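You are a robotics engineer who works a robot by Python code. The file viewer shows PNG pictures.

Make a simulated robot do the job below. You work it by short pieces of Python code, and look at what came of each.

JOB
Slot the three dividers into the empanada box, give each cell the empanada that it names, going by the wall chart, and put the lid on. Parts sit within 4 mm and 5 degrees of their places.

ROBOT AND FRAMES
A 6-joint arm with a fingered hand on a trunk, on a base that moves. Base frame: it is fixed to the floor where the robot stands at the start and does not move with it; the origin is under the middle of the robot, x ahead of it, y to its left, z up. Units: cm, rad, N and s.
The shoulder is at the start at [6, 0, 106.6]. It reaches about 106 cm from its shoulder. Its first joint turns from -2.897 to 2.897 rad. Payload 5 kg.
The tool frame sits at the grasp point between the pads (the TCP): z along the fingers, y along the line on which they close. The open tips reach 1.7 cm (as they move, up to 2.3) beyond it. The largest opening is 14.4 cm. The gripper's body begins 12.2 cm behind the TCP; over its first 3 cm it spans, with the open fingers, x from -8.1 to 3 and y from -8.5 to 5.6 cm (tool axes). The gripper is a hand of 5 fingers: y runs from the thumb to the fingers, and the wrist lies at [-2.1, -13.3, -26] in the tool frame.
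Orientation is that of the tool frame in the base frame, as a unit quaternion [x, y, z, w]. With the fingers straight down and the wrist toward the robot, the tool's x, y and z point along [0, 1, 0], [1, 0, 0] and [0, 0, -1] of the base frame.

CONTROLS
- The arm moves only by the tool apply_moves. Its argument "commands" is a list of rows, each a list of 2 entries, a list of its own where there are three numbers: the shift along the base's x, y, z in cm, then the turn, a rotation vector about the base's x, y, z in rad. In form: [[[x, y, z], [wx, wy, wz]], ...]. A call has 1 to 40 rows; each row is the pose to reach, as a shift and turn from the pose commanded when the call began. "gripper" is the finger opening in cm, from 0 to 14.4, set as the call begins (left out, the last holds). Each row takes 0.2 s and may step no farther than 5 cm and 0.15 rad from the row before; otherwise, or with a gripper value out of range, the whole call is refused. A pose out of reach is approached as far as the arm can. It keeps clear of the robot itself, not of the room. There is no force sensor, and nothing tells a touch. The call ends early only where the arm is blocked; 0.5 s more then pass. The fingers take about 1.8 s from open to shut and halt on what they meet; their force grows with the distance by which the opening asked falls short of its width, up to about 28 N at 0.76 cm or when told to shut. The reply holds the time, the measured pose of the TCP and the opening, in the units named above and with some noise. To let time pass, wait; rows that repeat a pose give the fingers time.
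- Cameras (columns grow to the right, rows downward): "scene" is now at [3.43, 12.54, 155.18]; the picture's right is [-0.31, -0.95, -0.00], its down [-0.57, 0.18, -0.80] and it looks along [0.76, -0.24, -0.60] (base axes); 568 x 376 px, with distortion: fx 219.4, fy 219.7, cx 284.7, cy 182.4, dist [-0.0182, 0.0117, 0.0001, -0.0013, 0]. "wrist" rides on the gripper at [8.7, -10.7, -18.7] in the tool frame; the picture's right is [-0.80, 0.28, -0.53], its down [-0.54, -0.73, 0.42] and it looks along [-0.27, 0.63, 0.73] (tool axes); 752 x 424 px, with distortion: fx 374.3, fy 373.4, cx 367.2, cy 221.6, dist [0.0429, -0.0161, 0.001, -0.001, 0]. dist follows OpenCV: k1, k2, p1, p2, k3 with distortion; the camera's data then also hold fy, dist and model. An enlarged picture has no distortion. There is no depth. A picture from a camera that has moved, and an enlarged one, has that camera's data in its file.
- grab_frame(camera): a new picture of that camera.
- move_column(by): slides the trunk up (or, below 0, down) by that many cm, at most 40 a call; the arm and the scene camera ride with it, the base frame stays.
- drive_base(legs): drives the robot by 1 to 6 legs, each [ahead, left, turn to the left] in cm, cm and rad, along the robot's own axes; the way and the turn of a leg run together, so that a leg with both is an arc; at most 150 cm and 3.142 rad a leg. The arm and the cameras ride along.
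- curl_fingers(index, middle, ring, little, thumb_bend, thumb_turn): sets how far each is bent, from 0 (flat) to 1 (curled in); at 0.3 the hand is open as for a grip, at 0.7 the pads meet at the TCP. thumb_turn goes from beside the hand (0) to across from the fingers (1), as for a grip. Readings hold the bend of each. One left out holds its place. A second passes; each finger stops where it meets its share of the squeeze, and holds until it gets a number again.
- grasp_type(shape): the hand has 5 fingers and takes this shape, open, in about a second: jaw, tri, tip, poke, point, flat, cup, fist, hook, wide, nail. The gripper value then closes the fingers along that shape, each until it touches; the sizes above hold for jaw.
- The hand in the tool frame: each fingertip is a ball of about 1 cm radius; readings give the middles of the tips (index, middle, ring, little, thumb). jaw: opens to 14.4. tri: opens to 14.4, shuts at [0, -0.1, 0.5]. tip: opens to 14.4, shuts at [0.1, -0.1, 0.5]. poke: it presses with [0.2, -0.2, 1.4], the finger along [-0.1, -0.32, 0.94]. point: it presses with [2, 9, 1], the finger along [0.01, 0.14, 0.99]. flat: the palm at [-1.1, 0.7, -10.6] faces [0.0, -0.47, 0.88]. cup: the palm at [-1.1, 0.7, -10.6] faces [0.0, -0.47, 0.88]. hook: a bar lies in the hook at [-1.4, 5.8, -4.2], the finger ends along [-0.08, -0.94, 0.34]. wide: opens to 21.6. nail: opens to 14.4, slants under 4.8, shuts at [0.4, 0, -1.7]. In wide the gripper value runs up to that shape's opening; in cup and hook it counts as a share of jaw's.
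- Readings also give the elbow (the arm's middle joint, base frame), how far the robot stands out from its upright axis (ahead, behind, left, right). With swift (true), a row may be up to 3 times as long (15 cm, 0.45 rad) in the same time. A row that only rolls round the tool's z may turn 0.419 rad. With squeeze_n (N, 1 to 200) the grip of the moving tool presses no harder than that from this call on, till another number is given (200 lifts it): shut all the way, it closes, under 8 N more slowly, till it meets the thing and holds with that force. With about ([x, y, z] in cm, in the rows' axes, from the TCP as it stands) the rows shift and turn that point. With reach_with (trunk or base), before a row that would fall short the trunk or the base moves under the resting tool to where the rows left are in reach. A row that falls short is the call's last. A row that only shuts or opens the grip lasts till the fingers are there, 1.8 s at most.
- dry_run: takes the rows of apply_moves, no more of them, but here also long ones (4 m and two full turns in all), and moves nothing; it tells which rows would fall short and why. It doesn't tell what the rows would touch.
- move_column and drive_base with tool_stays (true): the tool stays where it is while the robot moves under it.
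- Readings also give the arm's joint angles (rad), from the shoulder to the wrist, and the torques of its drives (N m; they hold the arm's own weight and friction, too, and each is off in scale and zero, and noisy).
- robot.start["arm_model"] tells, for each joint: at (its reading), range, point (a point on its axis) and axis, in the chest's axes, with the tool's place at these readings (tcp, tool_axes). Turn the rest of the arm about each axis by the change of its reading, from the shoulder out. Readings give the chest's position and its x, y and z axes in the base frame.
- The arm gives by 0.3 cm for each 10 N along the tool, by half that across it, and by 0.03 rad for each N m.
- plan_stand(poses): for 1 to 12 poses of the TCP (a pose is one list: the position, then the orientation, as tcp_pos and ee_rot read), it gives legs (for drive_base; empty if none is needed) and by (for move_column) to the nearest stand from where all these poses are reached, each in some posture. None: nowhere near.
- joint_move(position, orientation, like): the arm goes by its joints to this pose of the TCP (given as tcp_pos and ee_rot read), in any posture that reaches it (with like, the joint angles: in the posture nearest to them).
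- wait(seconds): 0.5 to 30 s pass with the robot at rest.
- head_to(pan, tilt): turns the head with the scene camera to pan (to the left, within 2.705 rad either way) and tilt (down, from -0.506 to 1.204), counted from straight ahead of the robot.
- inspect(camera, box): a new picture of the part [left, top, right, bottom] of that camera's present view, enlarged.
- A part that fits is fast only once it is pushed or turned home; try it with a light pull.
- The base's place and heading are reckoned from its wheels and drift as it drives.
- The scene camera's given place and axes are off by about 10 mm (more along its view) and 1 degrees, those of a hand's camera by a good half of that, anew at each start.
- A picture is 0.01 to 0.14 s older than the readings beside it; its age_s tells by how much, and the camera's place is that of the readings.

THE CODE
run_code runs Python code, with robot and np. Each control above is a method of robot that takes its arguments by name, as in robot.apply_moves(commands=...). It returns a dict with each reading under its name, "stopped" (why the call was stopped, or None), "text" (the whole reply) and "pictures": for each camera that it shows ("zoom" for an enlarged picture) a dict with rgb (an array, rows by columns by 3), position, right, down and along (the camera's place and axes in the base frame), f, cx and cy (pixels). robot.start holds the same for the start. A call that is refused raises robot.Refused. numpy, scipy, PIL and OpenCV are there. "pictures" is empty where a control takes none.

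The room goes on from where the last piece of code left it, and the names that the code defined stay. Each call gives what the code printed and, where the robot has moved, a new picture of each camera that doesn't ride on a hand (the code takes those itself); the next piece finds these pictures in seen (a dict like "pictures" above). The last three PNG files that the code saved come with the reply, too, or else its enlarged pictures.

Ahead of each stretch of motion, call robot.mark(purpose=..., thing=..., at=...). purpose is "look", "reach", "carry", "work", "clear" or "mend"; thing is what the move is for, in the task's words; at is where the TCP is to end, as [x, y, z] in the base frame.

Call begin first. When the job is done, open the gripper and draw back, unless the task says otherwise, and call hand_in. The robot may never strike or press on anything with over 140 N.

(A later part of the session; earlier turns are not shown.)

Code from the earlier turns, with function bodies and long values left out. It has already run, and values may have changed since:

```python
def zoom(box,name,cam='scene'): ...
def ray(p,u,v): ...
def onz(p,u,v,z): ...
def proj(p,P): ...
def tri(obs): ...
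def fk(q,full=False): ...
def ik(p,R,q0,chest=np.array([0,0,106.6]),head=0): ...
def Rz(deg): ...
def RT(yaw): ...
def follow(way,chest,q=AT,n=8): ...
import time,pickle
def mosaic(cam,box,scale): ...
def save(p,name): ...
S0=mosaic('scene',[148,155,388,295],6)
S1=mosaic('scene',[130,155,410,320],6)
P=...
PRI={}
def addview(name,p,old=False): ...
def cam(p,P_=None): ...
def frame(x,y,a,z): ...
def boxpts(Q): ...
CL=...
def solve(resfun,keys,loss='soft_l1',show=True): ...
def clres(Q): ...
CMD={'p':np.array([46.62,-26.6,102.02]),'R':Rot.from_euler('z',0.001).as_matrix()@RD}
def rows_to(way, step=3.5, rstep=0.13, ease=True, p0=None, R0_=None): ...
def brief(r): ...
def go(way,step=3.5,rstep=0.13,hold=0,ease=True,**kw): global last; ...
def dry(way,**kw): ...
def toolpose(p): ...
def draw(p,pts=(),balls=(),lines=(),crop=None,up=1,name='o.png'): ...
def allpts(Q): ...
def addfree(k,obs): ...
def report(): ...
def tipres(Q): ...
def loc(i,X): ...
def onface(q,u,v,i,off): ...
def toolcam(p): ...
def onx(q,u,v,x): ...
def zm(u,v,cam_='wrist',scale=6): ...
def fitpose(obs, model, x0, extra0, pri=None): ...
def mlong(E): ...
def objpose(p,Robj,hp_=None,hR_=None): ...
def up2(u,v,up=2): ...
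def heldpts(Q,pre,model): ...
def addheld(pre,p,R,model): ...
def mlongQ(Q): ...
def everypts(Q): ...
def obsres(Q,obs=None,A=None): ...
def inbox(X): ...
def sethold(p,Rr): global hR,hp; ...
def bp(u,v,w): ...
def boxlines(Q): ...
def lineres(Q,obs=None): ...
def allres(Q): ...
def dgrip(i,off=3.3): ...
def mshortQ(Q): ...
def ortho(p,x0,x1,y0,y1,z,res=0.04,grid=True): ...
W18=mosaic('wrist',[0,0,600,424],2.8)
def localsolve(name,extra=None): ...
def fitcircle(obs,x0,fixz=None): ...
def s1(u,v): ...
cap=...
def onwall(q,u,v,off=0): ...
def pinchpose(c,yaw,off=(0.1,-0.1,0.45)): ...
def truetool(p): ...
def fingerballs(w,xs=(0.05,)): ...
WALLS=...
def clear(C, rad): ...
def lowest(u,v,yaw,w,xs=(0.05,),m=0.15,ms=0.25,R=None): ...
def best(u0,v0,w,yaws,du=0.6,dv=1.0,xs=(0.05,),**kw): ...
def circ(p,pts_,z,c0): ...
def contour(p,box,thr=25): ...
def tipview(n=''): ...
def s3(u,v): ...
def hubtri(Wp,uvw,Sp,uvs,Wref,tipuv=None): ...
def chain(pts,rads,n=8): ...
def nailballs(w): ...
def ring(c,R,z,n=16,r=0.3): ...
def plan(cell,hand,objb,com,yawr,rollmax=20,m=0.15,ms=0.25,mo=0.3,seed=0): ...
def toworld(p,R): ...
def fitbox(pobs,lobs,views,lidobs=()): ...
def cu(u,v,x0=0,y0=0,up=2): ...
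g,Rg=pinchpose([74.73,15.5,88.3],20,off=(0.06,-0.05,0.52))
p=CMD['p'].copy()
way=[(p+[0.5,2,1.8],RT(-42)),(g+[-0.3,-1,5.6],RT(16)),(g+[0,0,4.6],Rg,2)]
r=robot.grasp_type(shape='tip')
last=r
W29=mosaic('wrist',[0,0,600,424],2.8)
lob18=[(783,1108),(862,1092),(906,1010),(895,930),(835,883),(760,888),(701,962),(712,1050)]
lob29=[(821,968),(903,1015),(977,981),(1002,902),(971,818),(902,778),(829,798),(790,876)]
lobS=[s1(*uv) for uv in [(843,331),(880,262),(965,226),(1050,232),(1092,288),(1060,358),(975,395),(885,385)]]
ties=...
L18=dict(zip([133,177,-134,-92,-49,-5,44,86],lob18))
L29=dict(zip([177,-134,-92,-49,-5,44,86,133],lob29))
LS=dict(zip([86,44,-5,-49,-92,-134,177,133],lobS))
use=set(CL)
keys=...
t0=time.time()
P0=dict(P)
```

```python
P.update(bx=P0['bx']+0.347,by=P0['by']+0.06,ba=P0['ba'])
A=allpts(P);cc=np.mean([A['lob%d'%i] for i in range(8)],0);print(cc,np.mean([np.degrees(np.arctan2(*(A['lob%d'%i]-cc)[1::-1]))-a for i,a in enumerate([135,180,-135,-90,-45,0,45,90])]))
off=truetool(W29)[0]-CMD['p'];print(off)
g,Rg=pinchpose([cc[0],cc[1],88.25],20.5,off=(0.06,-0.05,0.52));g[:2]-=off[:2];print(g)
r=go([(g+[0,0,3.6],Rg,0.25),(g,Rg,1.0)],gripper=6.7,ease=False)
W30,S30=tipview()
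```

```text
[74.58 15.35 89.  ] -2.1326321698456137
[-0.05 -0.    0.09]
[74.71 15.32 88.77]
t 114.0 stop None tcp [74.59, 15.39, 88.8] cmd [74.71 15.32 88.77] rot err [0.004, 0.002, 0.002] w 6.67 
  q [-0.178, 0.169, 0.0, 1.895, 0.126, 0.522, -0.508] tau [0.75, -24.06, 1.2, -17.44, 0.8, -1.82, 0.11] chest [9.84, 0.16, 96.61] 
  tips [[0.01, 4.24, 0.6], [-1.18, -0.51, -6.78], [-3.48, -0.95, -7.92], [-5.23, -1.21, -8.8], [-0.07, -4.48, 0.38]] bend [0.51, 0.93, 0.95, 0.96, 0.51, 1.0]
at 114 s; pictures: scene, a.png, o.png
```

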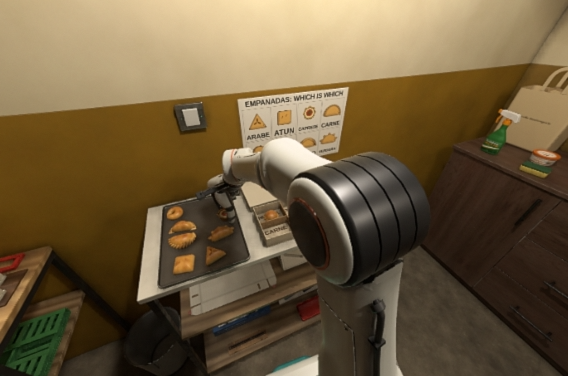

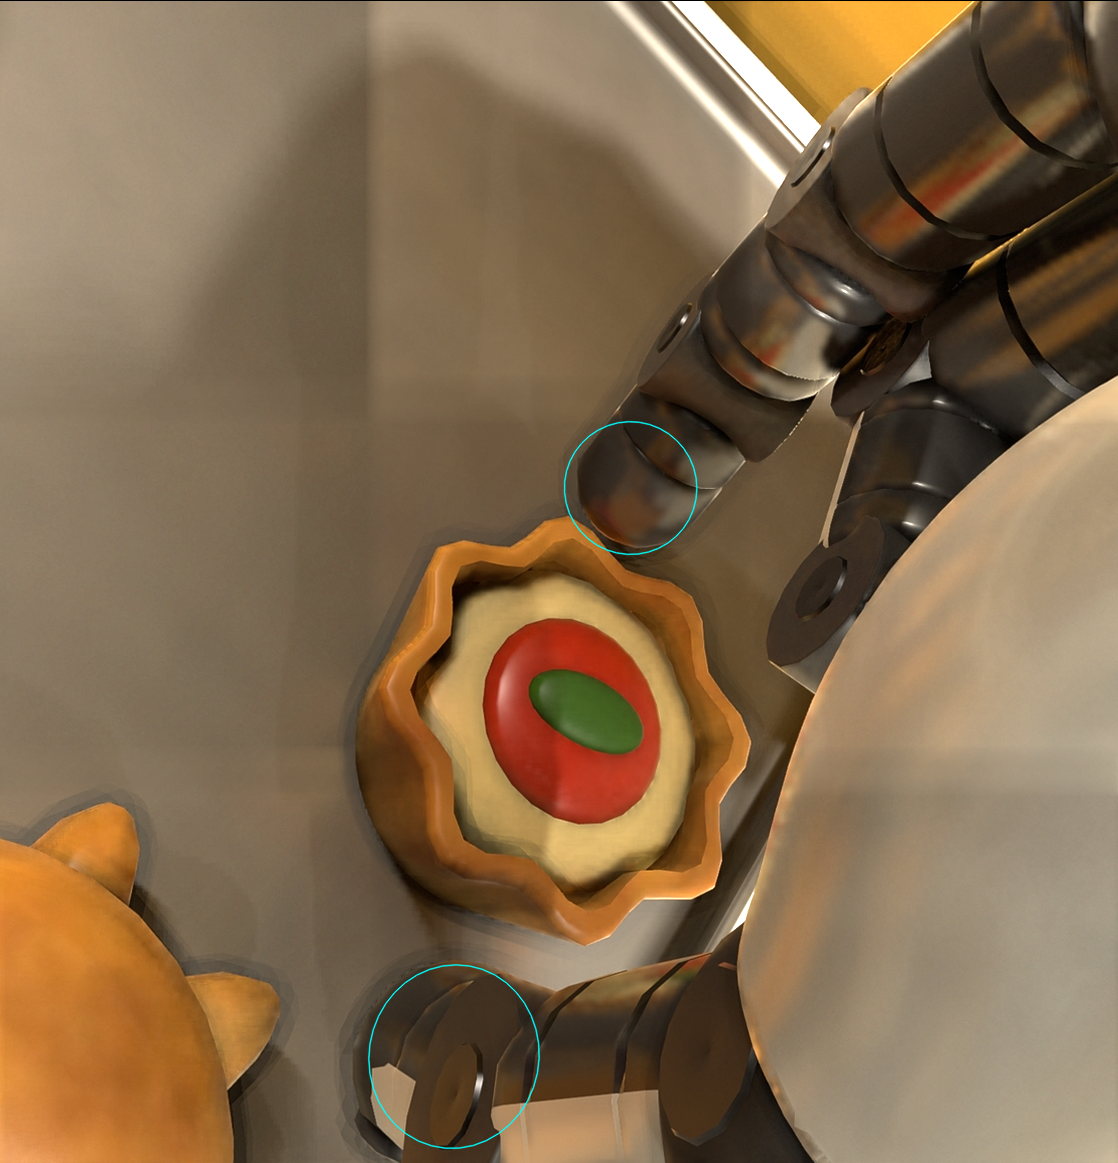

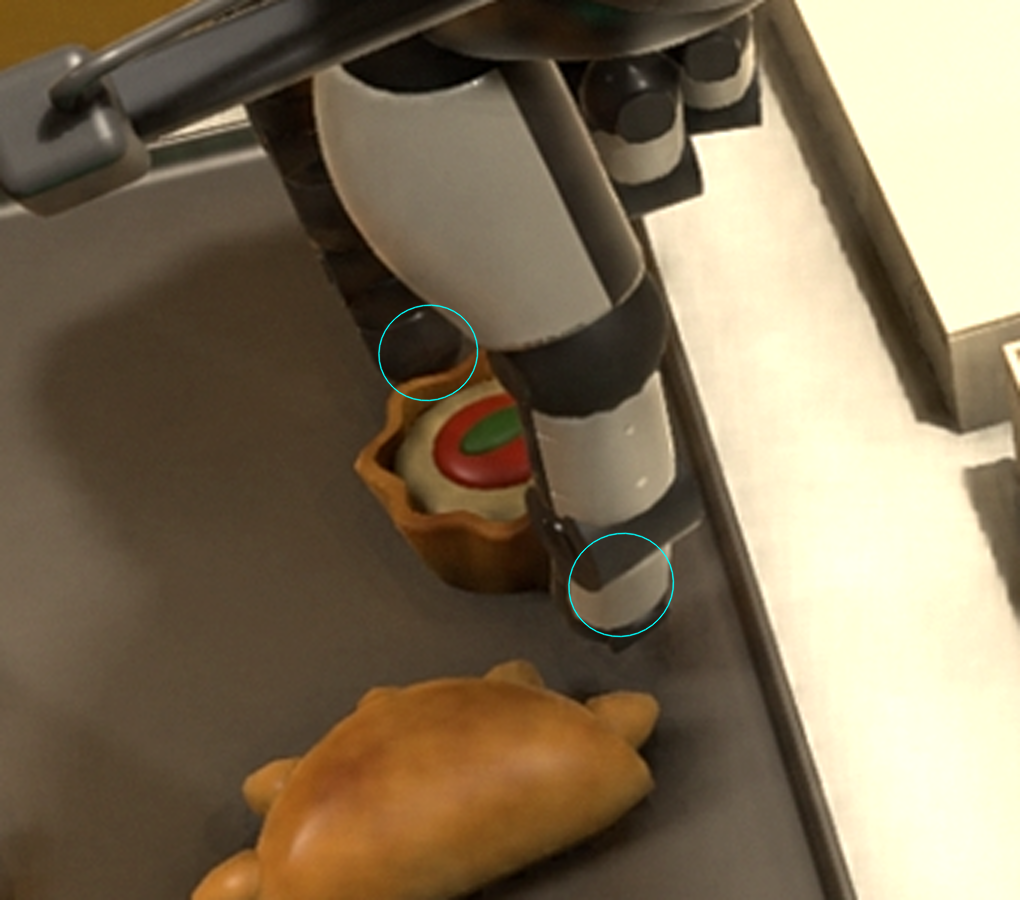

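```python
import inspect as _i
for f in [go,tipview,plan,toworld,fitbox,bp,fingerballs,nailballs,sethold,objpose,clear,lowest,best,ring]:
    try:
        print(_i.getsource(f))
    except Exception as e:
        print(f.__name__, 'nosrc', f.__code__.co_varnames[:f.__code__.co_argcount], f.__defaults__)
print(CMD); print(P)
tipview()
```

```text
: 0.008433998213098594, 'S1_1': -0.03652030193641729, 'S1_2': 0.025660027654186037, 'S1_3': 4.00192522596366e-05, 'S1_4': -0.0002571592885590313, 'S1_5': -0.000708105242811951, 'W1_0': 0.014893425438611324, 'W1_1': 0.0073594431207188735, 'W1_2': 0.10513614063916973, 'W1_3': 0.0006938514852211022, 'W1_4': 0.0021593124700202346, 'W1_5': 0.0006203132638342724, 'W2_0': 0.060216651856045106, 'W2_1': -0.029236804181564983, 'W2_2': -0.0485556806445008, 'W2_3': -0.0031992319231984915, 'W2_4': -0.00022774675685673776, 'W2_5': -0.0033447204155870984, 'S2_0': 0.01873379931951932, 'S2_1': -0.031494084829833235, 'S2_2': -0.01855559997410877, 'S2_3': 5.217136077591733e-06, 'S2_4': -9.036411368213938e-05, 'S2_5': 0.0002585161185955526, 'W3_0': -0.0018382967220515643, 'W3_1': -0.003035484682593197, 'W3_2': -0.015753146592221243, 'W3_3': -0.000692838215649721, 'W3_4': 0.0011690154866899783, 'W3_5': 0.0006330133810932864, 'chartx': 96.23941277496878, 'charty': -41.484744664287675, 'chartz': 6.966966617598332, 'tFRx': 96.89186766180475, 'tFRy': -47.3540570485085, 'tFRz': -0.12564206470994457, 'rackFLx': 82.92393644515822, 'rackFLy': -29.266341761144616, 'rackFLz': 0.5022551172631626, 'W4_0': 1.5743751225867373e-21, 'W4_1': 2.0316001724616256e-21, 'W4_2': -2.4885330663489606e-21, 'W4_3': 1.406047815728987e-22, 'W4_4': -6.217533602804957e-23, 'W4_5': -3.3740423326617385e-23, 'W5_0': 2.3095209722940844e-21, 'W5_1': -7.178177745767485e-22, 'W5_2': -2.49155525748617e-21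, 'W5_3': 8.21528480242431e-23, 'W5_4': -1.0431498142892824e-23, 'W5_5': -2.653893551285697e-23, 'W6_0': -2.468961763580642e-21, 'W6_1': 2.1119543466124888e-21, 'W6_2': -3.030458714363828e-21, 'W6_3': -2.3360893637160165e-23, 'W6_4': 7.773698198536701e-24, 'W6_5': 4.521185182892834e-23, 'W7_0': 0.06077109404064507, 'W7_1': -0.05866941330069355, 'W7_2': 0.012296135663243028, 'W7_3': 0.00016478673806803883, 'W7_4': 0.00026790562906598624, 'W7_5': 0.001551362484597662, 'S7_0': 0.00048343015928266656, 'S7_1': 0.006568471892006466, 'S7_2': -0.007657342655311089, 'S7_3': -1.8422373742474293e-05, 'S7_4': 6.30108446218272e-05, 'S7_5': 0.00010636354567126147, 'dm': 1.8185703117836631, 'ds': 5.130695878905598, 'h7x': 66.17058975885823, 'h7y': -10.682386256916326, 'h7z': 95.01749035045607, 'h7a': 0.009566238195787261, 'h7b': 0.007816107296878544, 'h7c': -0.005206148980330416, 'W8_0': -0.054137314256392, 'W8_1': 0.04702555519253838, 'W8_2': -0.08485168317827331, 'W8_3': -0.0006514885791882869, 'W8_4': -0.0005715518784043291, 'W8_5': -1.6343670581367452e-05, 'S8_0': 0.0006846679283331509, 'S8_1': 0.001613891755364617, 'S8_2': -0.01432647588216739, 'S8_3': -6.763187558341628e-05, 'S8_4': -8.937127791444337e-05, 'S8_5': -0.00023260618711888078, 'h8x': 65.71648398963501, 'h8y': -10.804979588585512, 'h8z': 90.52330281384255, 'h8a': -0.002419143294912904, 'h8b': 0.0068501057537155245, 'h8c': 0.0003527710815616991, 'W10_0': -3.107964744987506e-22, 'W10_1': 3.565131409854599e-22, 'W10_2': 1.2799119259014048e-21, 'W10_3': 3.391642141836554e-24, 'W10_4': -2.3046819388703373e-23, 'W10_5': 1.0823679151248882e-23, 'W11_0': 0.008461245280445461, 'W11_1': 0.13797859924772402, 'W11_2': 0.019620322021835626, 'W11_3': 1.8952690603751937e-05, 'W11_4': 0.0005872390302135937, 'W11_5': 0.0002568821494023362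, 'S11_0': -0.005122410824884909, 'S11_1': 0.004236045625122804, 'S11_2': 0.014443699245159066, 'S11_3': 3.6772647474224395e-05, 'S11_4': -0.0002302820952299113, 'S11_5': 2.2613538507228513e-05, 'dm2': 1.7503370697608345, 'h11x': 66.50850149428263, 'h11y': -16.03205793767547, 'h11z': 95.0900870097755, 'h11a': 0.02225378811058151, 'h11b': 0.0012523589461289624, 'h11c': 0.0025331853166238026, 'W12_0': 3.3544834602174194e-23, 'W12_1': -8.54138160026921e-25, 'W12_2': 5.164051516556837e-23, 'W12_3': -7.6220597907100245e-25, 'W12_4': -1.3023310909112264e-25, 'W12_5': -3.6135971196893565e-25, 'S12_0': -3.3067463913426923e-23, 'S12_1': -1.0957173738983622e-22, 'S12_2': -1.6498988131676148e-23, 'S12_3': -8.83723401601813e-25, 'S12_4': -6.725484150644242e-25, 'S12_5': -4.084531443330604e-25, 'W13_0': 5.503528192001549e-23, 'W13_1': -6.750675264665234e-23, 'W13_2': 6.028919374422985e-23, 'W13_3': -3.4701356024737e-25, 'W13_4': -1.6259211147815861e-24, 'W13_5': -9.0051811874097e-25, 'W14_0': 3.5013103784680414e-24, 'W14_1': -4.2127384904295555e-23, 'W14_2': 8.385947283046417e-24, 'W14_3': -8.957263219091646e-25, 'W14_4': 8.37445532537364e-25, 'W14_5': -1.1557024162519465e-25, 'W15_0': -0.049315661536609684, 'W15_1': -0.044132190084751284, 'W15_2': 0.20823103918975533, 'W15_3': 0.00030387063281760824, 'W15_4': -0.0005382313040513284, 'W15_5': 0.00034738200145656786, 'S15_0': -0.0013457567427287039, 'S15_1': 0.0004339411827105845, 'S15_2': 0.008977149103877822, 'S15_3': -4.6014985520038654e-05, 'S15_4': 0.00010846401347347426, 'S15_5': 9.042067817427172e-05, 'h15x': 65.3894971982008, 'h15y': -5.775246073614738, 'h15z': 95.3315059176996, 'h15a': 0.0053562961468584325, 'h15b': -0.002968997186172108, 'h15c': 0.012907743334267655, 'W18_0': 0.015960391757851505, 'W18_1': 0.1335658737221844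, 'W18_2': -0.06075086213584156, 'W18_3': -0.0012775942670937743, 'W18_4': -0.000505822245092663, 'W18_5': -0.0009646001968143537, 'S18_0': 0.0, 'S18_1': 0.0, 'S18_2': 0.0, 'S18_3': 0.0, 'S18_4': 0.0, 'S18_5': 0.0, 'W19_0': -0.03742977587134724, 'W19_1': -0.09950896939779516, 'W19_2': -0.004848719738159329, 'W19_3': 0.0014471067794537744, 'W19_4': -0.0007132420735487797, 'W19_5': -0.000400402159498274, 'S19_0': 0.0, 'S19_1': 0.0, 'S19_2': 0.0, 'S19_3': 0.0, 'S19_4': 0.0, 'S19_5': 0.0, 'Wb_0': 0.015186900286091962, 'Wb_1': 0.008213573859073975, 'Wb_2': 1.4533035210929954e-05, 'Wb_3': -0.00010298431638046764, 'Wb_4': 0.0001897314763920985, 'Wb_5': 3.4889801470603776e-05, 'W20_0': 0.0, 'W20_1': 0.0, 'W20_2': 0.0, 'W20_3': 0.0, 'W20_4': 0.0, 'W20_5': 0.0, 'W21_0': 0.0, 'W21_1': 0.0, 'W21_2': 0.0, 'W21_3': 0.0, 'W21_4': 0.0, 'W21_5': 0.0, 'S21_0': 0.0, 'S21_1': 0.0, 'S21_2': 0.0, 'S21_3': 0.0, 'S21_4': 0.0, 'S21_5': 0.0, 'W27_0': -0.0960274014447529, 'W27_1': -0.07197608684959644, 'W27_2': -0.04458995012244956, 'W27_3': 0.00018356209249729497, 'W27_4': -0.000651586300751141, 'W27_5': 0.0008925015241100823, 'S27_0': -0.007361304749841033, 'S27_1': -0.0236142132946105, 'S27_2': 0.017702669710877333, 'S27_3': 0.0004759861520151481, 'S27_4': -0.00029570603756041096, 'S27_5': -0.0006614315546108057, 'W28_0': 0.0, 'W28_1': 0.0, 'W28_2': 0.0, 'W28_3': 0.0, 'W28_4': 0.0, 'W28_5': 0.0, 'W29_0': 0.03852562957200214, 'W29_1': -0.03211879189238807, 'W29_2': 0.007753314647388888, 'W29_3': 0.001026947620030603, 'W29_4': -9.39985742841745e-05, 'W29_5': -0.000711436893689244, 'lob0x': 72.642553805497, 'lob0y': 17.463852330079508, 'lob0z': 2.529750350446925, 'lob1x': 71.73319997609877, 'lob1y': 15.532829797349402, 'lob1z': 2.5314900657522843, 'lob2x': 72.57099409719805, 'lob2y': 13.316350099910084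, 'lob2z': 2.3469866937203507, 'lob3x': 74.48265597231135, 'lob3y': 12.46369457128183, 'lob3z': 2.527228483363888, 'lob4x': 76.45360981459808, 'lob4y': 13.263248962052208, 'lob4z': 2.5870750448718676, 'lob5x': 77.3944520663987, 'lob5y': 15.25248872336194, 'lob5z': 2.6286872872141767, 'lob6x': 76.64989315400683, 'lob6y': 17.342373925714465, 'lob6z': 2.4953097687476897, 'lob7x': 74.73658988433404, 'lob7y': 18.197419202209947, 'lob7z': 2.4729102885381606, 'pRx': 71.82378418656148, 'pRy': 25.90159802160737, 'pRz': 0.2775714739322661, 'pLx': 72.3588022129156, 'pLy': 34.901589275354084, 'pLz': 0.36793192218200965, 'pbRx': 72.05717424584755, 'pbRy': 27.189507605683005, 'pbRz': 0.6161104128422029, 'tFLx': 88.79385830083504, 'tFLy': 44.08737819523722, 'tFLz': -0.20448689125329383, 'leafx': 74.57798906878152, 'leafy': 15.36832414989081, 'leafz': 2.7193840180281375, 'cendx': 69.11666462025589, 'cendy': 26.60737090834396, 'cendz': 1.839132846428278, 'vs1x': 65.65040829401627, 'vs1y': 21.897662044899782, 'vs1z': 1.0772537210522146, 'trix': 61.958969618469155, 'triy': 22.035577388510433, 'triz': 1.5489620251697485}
at 114 s; pictures: a.png, o.png
```

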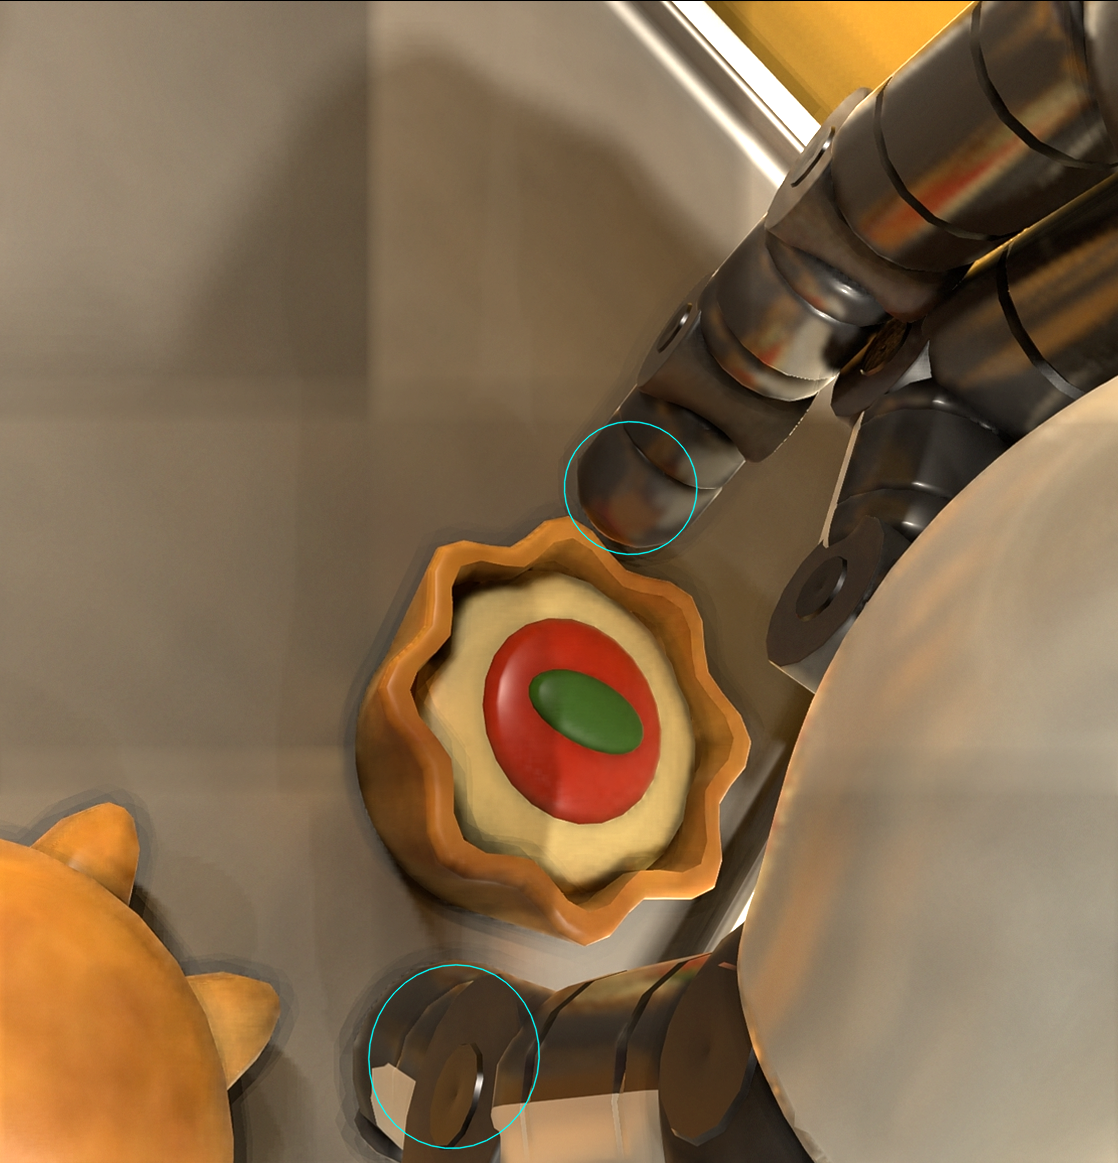

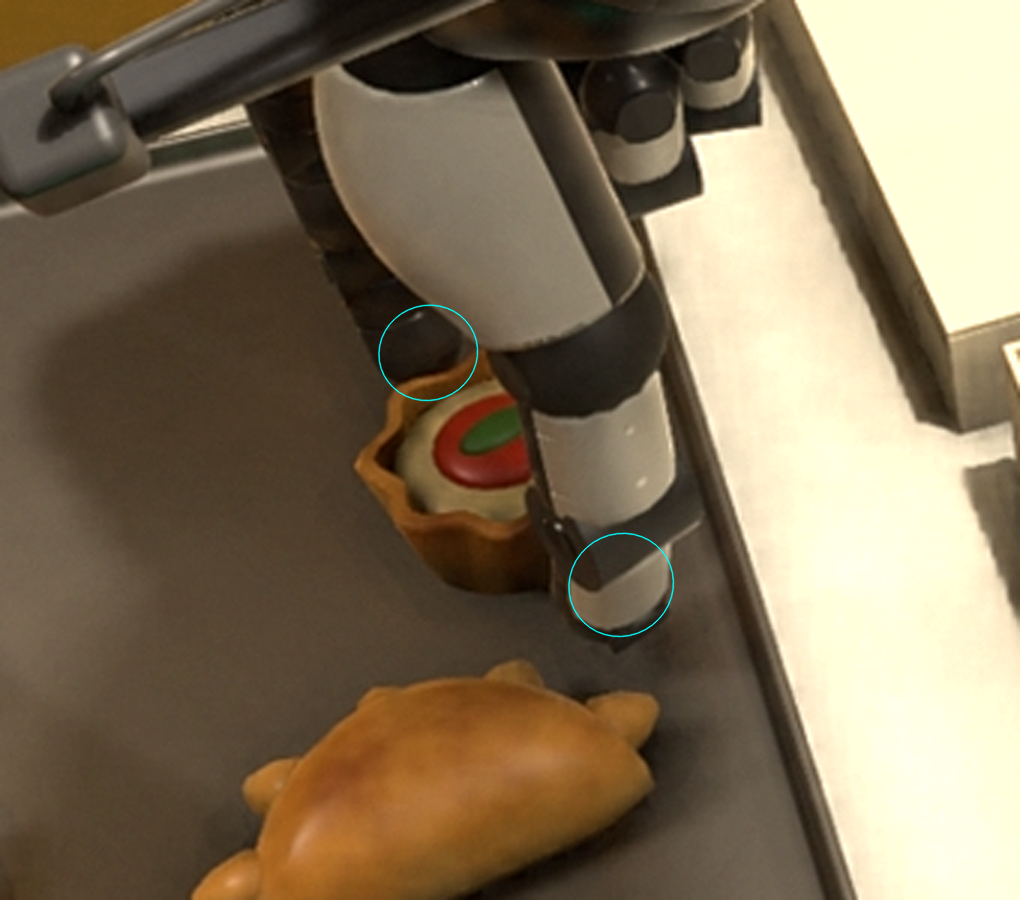

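```python
robot.mark(purpose="reach",thing="caprese empanada",at=[float(x) for x in CMD['p']])
r=robot.apply_moves(commands=[[[0,0,0],[0,0,0]]],gripper=4.2,squeeze_n=8)
last=r
print(r['gripper_width'],r['fingertips'],r['tcp_pos'],r['joint torques'],r['time_s'])
tipview()
```

```text
4.85 [[-0.06, 3.34, 0.55], [-1.29, -0.56, -7.52], [-3.53, -0.99, -8.58], [-5.17, -1.09, -9.48], [-0.05, -3.47, 0.41]] [74.6, 15.39, 88.79] [0.53, -23.62, 1.76, -17.64, 0.74, -1.86, 0.24] 115.5
at 116 s; pictures: scene, a.png, o.png
```

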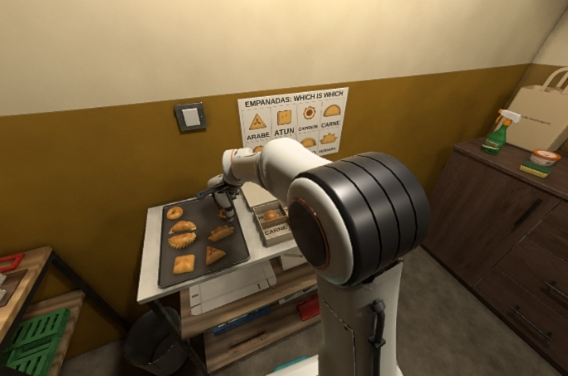

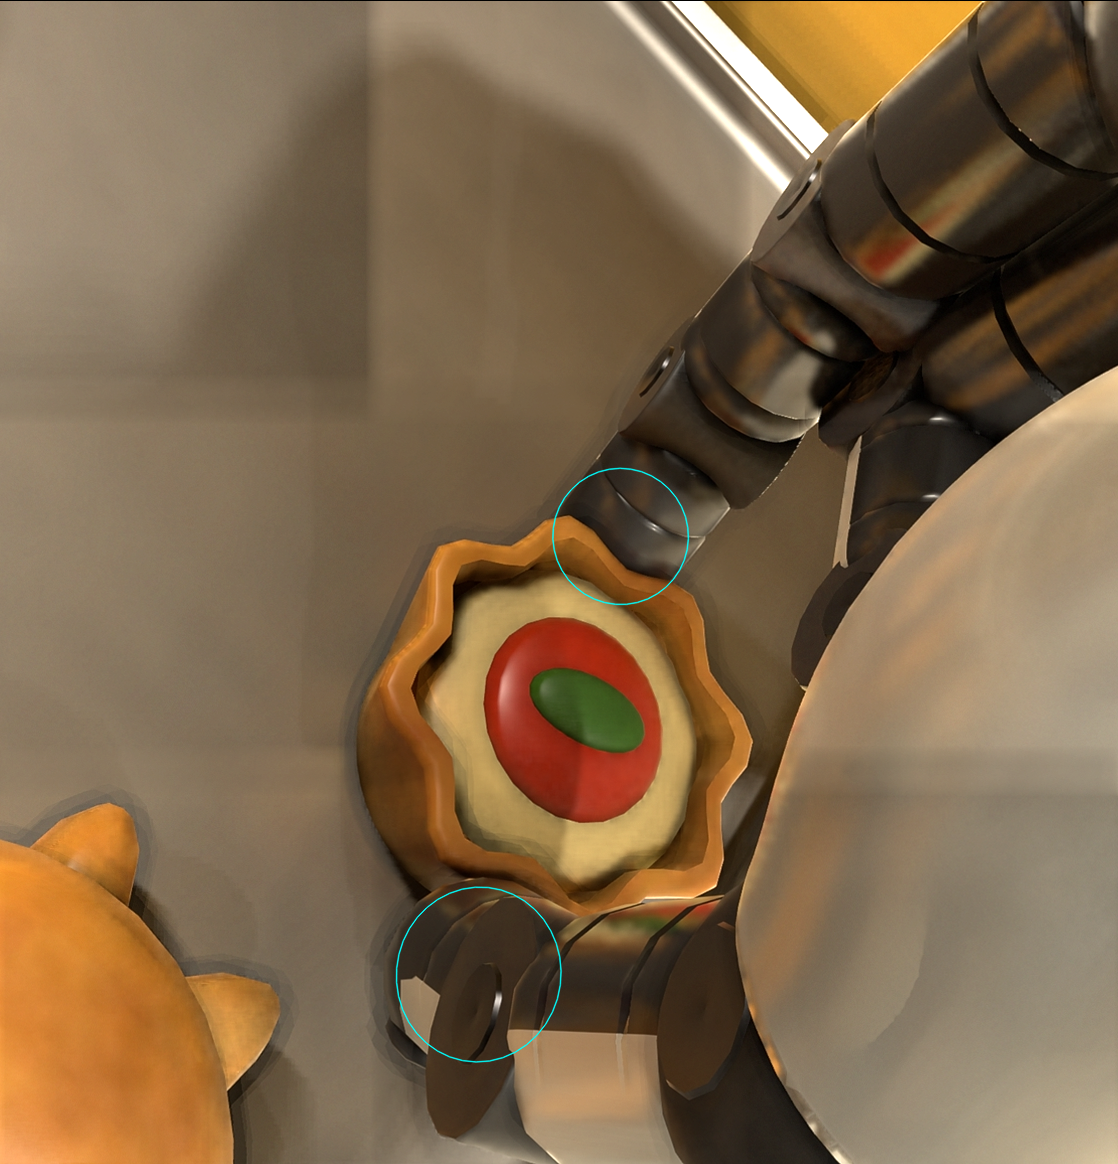

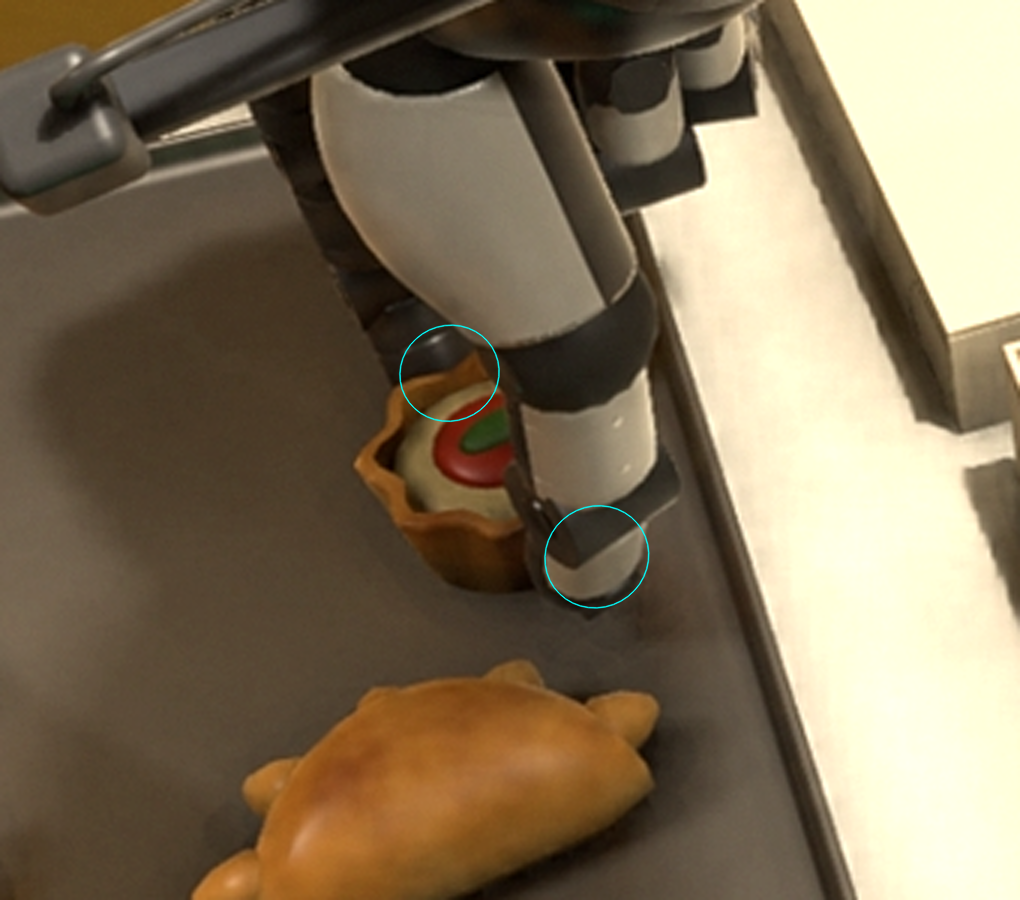

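```python
g=CMD['p'].copy()
robot.mark(purpose="carry",thing="caprese empanada",at=[float(x) for x in bp(3.94,-10.3,3.8)])
r=go([(g+[0,0,1.2],Rg,0.6),(g+[0,0,5.5],Rg,1.8)])
print(r['gripper_width'],r['fingertips'],r['tcp_pos'],r['time_s'])
tipview()
for w in (4.85,5.5): print(w,np.round(np.array(fingerballs(w),dtype=object)[0] if False else 0,2), fingerballs(w))
```

```text
t 117.1 stop None tcp [74.62, 15.43, 94.08] cmd [74.71 15.32 94.27] rot err [0.004, 0.002, 0.0] w 4.85 
  q [-0.176, 0.124, 0.0, 1.813, 0.033, 0.668, -0.487] tau [0.21, -23.38, 1.24, -19.03, 0.76, -1.74, 0.17] chest [9.84, 0.16, 96.61] 
  tips [[-0.06, 3.34, 0.55], [-1.17, -0.29, -8.33], [-3.65, -0.55, -9.39], [-5.27, -0.72, -10.0], [-0.05, -3.47, 0.41]] bend [0.57, 1.0, 1.0, 1.0, 0.56, 1.0]
4.85 [[-0.06, 3.34, 0.55], [-1.17, -0.29, -8.33], [-3.65, -0.55, -9.39], [-5.27, -0.72, -10.0], [-0.05, -3.47, 0.41]] [74.62, 15.43, 94.08] 117.1
4.85 0 (array([[ 0.03, -3.5 ,  0.45],
       [ 0.03, -4.88, -2.3 ],
       [ 0.03, -3.7 ,  0.06],
       [ 0.03, -4.99, -2.91],
       [ 0.03, -3.9 , -0.34],
       [ 0.03, -5.1 , -3.52],
       [ 0.03, -4.1 , -0.73],
       [ 0.03, -5.21, -4.13],
       [ 0.03, -4.29, -1.12],
       [ 0.03, -5.31, -4.73],
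       [ 0.03, -4.49, -1.52],
       [ 0.03, -5.42, -5.34],
       [ 0.03, -4.69, -1.91],
       [ 0.03, -5.53, -5.95],
       [ 0.03, -4.88, -2.3 ],
       [ 0.03, -5.63, -6.56],
       [ 0.05,  3.43,  0.58],
       [ 0.05,  4.81, -1.33],
       [ 0.05,  3.62,  0.31],
       [ 0.05,  5.08, -1.71],
       [ 0.05,  3.82,  0.03],
       [ 0.05,  5.35, -2.1 ],
       [ 0.05,  4.02, -0.24],
       [ 0.05,  5.62, -2.48],
       [ 0.05,  4.22, -0.51],
       [ 0.05,  5.9 , -2.87],
       [ 0.05,  4.41, -0.78],
       [ 0.05,  6.17, -3.25],
       [ 0.05,  4.61, -1.06],
       [ 0.05,  6.44, -3.64],
       [ 0.05,  4.81, -1.33],
       [ 0.05,  6.71, -4.02]]), array([1.03, 1.25, 1.03, 1.25, 1.04, 1.25, 1.05, 1.25, 1.07, 1.25, 1.11, 1.25, 1.17, 1.25, 1.25, 1.25, 1.  , 1.15, 1.  , 1.15, 1.  , 1.15, 1.02, 1.15, 1.04,
       1.15, 1.07, 1.15, 1.13, 1.15, 1.2 , 1.15]))
5.5 0 (array([[ 0.03, -3.83,  0.45],
       [ 0.03, -5.2 , -2.36],
       [ 0.03, -4.03,  0.05],
       [ 0.03, -5.29, -2.97],
       [ 0.03, -4.22, -0.35],
       [ 0.03, -5.38, -3.59],
       [ 0.03, -4.42, -0.76],
       [ 0.03, -5.48, -4.2 ],
       [ 0.03, -4.61, -1.16],
       [ 0.03, -5.57, -4.81],
       [ 0.03, -4.81, -1.56],
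       [ 0.03, -5.66, -5.42],
       [ 0.03, -5.  , -1.96],
       [ 0.03, -5.75, -6.03],
       [ 0.03, -5.2 , -2.36],
       [ 0.03, -5.85, -6.64],
       [ 0.05,  3.75,  0.58],
       [ 0.05,  5.08, -1.44],
       [ 0.05,  3.94,  0.29],
       [ 0.05,  5.35, -1.81],
       [ 0.05,  4.13,  0.  ],
       [ 0.05,  5.61, -2.18],
       [ 0.05,  4.32, -0.28],
       [ 0.05,  5.88, -2.55],
       [ 0.05,  4.51, -0.57],
       [ 0.05,  6.15, -2.93],
       [ 0.05,  4.7 , -0.86],
       [ 0.05,  6.41, -3.3 ],
       [ 0.05,  4.89, -1.15],
       [ 0.05,  6.68, -3.67],
       [ 0.05,  5.08, -1.44],
       [ 0.05,  6.95, -4.04]]), array([1.03, 1.25, 1.03, 1.25, 1.04, 1.25, 1.05, 1.25, 1.07, 1.25, 1.11, 1.25, 1.17, 1.25, 1.25, 1.25, 1.  , 1.15, 1.  , 1.15, 1.  , 1.15, 1.02, 1.15, 1.04,
       1.15, 1.07, 1.15, 1.13, 1.15, 1.2 , 1.15]))
at 117 s; pictures: scene, a.png, o.png
```

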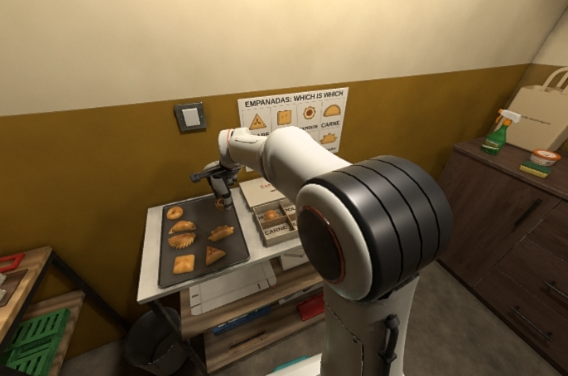

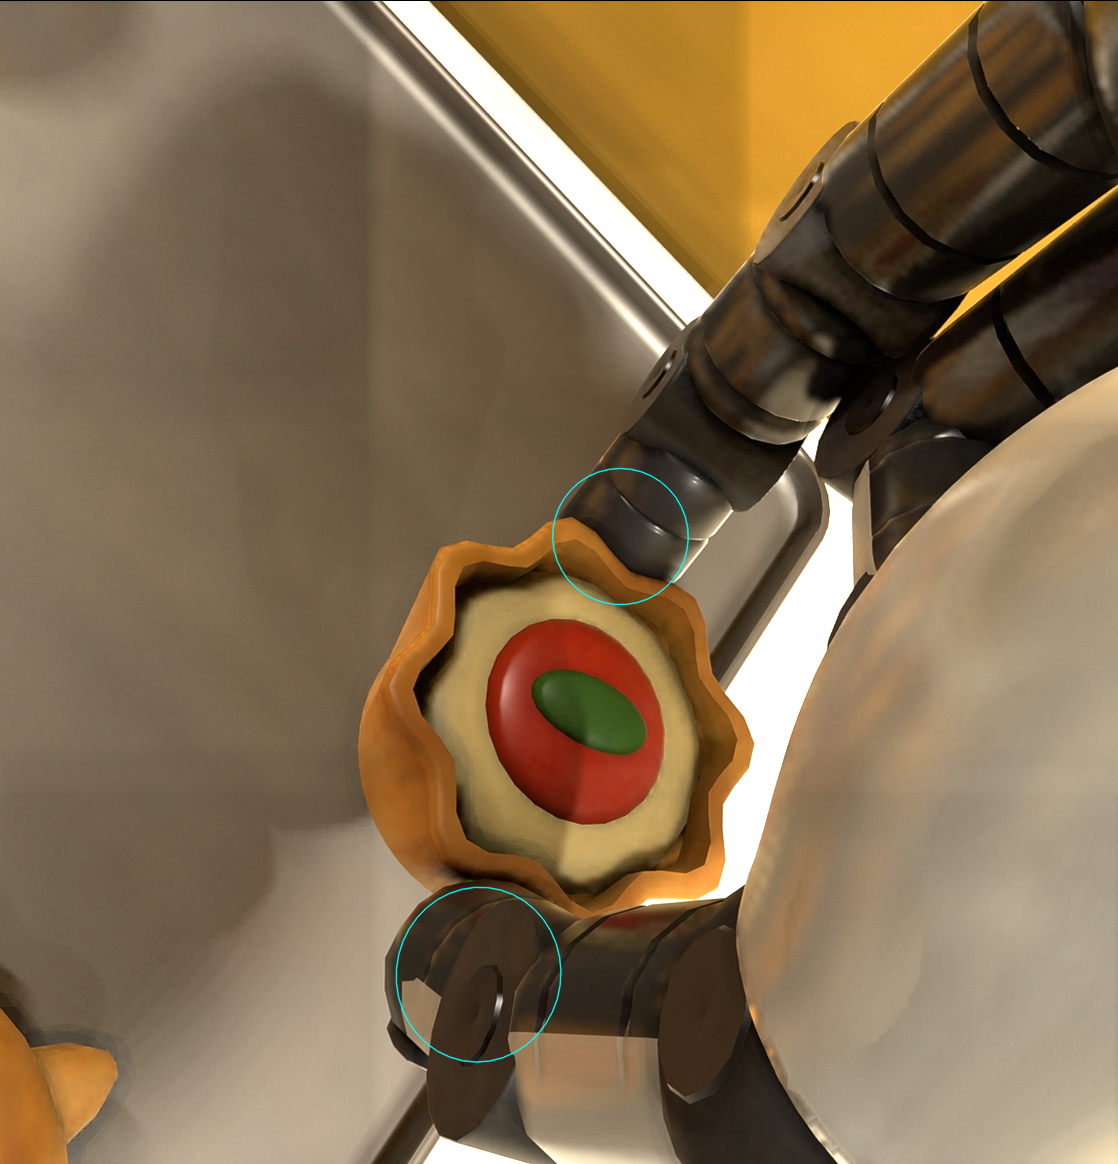

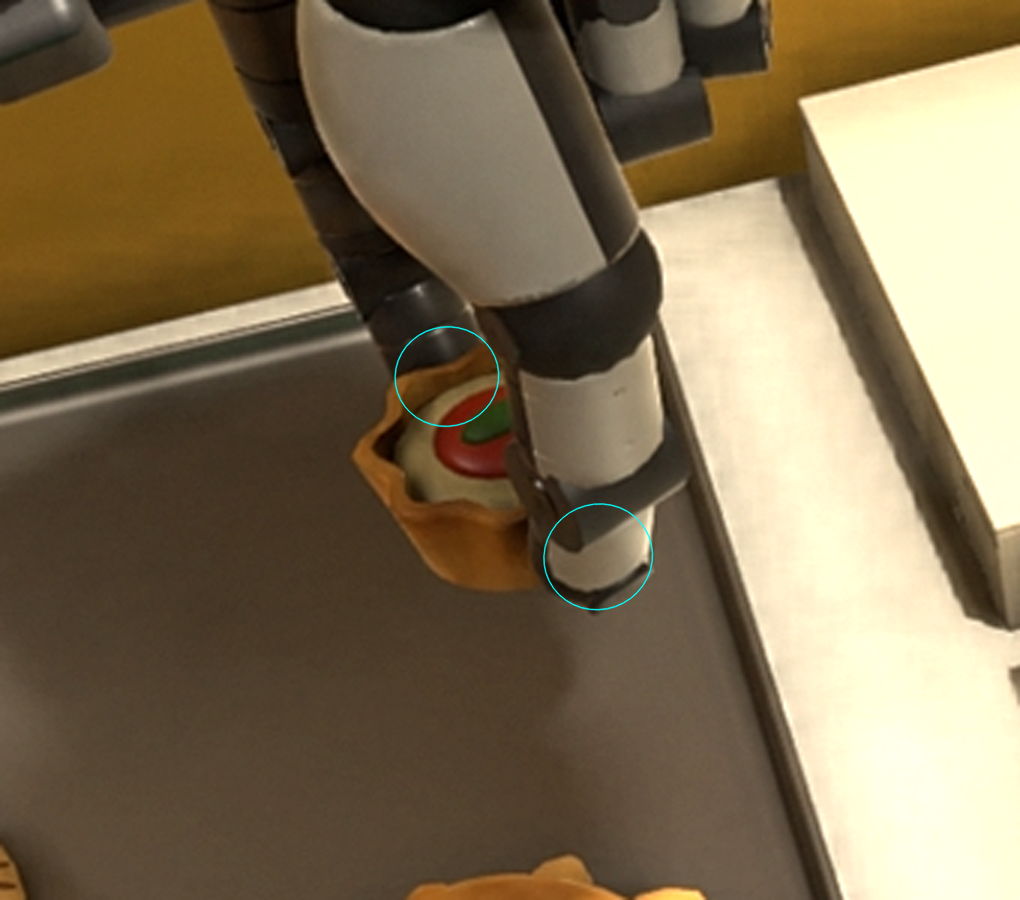

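```python
import dis
print(best(3.94,-10.3,5.6,list(range(-70,-45,3))))
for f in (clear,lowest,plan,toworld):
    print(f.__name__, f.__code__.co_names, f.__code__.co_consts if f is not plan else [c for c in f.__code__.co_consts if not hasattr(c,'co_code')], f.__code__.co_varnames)
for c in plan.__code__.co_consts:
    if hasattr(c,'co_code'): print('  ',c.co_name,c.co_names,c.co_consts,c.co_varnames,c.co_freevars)
```

```text
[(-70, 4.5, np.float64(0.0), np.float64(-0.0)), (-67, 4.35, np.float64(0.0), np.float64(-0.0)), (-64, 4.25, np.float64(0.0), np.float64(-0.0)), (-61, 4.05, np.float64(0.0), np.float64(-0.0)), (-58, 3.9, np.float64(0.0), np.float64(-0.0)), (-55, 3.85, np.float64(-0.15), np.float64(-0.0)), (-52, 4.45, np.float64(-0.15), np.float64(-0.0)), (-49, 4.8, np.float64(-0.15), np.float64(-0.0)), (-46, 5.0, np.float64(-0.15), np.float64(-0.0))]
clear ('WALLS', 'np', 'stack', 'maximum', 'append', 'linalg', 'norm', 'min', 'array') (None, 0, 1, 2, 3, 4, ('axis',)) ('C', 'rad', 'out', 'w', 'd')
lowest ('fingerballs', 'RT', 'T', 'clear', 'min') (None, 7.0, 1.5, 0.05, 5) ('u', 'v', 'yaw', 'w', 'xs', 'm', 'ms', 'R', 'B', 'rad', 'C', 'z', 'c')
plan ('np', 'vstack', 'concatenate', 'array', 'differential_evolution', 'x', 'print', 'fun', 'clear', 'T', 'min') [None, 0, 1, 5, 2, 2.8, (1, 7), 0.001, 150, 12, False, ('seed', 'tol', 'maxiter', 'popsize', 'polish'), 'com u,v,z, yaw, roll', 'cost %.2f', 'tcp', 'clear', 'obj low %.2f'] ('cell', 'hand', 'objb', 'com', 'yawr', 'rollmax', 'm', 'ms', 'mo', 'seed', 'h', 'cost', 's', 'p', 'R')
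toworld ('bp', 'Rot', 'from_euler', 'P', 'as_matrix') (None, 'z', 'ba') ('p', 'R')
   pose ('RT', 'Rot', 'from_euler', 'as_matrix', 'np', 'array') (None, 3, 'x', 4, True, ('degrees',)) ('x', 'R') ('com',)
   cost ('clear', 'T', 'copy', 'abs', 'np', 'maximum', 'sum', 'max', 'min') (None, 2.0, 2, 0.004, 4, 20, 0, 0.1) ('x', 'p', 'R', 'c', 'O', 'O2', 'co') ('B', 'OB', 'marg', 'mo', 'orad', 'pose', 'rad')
at 117 s; pictures: none, as the robot has not moved
```

```python
print(WALLS)
Rc=RT(-57+np.degrees(P['ba']))
tc=bp(3.94-0.08,-10.3,7.2)
print(tc)
mid=np.array([72.5,2.0,95.6])
from scipy.spatial.transform import Slerp
Rm=RT((20.5-52)/2+4)
way=[(mid,Rm),(tc,Rc)]
print(dry(way))
r=go(way,step=3.0,rstep=0.13)
W=mosaic('wrist',[150,0,752,424],2); addview('W31',W)
draw(W,lines=boxlines(P),name='a.png')
```

```text
[[  7.6    7.79 -15.5   15.5    4.07]
 [ -7.79  -7.6  -15.5   15.5    4.07]
 [ -7.79   7.79  15.32  15.5    4.07]
 [ -7.79   7.79 -15.5  -15.32   4.07]
 [ -0.02   0.28 -15.3   15.3    3.7 ]
 [ -7.5    7.5    5.     5.3    3.7 ]
 [ -7.5    7.5   -5.3   -5.     3.7 ]]
[ 71.01 -20.62  93.69]
every row is in reach
fingertips at the last pose, as now bent (base frame): [[73.1, -23.2, 93.1], [69.9, -21.1, 101.9], [67.8, -22.3, 102.9], [66.4, -23.3, 103.6], [68.9, -17.8, 93.2]]
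None
t 120.4 stop None tcp [70.84, -20.63, 93.56] cmd [ 71.01 -20.62  93.69] rot err [0.005, -0.002, 0.001] w 4.8 
  q [0.253, 0.089, 0.0, 1.868, -0.798, 0.852, 0.78] tau [0.23, -21.5, 0.95, -18.54, -1.06, -1.43, 0.24] chest [9.85, -0.02, 96.69] 
  tips [[-0.06, 3.34, 0.55], [-1.17, -0.29, -8.33], [-3.65, -0.55, -9.39], [-5.27, -0.72, -10.0], [-0.05, -3.47, 0.41]] bend [0.57, 1.0, 1.0, 1.0, 0.56, 1.0]
Traceback (most recent call last):
  File "code89", line 12, in <module>
    draw(W,lines=boxlines(P),name='a.png')
    ~~~~^^^^^^^^^^^^^^^^^^^^^^^^^^^^^^^^^^
  File "code13", line 26, in draw
    for L in lines: cv2.polylines(im,[T(L)],False,(0,255,0),1,cv2.LINE_AA,4)
                                      ~^^^
  File "code13", line 20, in <lambda>
    T=lambda X:(((proj(q,X)-[x0,y0]+.5)*up-.5)*16).round().astype(int)
                  ~~~~^^^^^
  File "code4", line 14, in proj
    P=np.atleast_2d(np.array(P,float))-np.array(p['position'])
                    ~~~~~~~~^^^^^^^^^
ValueError: could not convert string to float: 'Lo'
at 120 s; pictures: scene, 708_zoom.png, 709_zoom.png, 710_zoom.png
```

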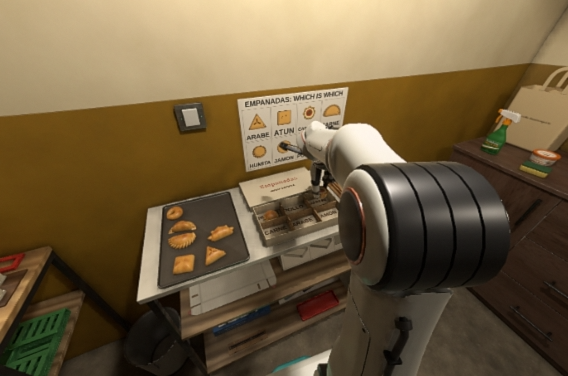

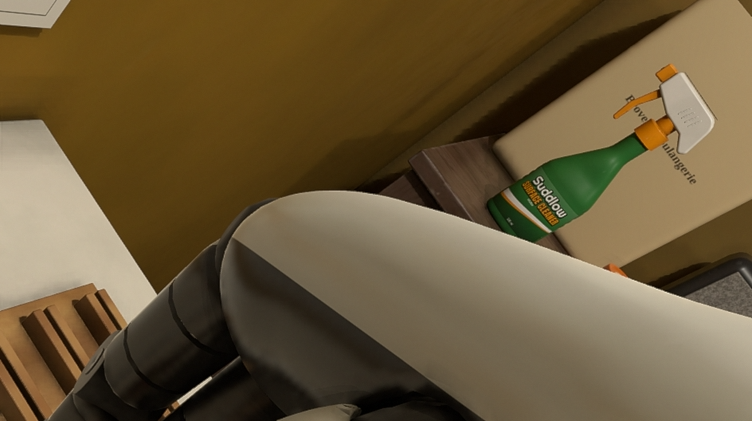

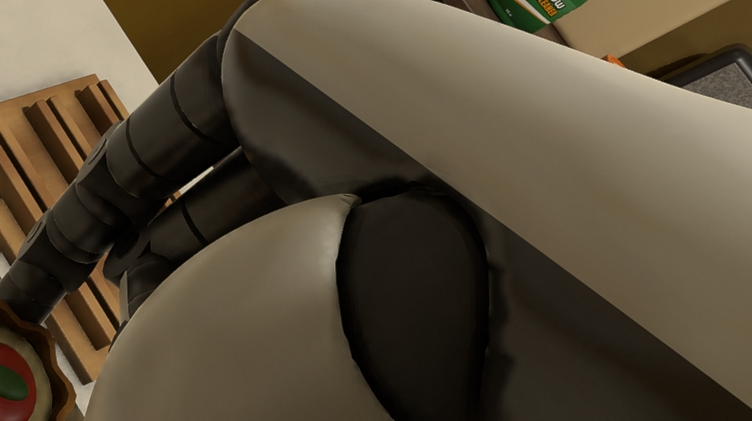

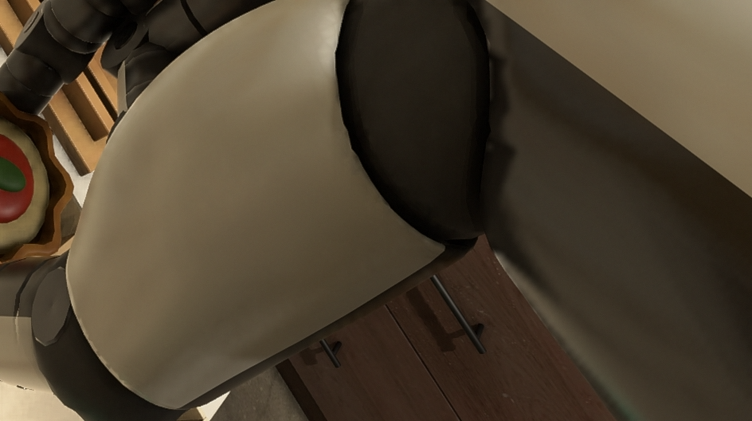

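```python
BL=boxlines(P); print(type(BL), list(BL.keys()) if isinstance(BL,dict) else BL)
def boxwire(Q=None):
    L=[]
    for w in WALLS:
        u0,u1,v0,v1,t=w
        L.append(np.array([bp(u0,v0,t),bp(u1,v0,t),bp(u1,v1,t),bp(u0,v1,t),bp(u0,v0,t)]))
    return L
def dens(L,n=8):
    return [np.vstack([np.linspace(a,b,n) for a,b in zip(l[:-1],l[1:])]) for l in L]
W=mosaic('wrist',[100,60,500,424],3); addview('W31',W)
draw(W,lines=dens(boxwire()),name='a.png')
S=mosaic('scene',[250,160,350,250],6); addview('S31',S)
draw(S,lines=dens(boxwire()),name='o.png',up=2)
```

```text
<class 'dict'> ['Lo', 'Li', 'Lf', 'Ro', 'Ri', 'Rf', 'l1', 'l2', 'Fo', 'Fi', 'Ff', 'No', 'Ni', 'Nf', 'l0']
at 120 s; pictures: a.png, o.png
```

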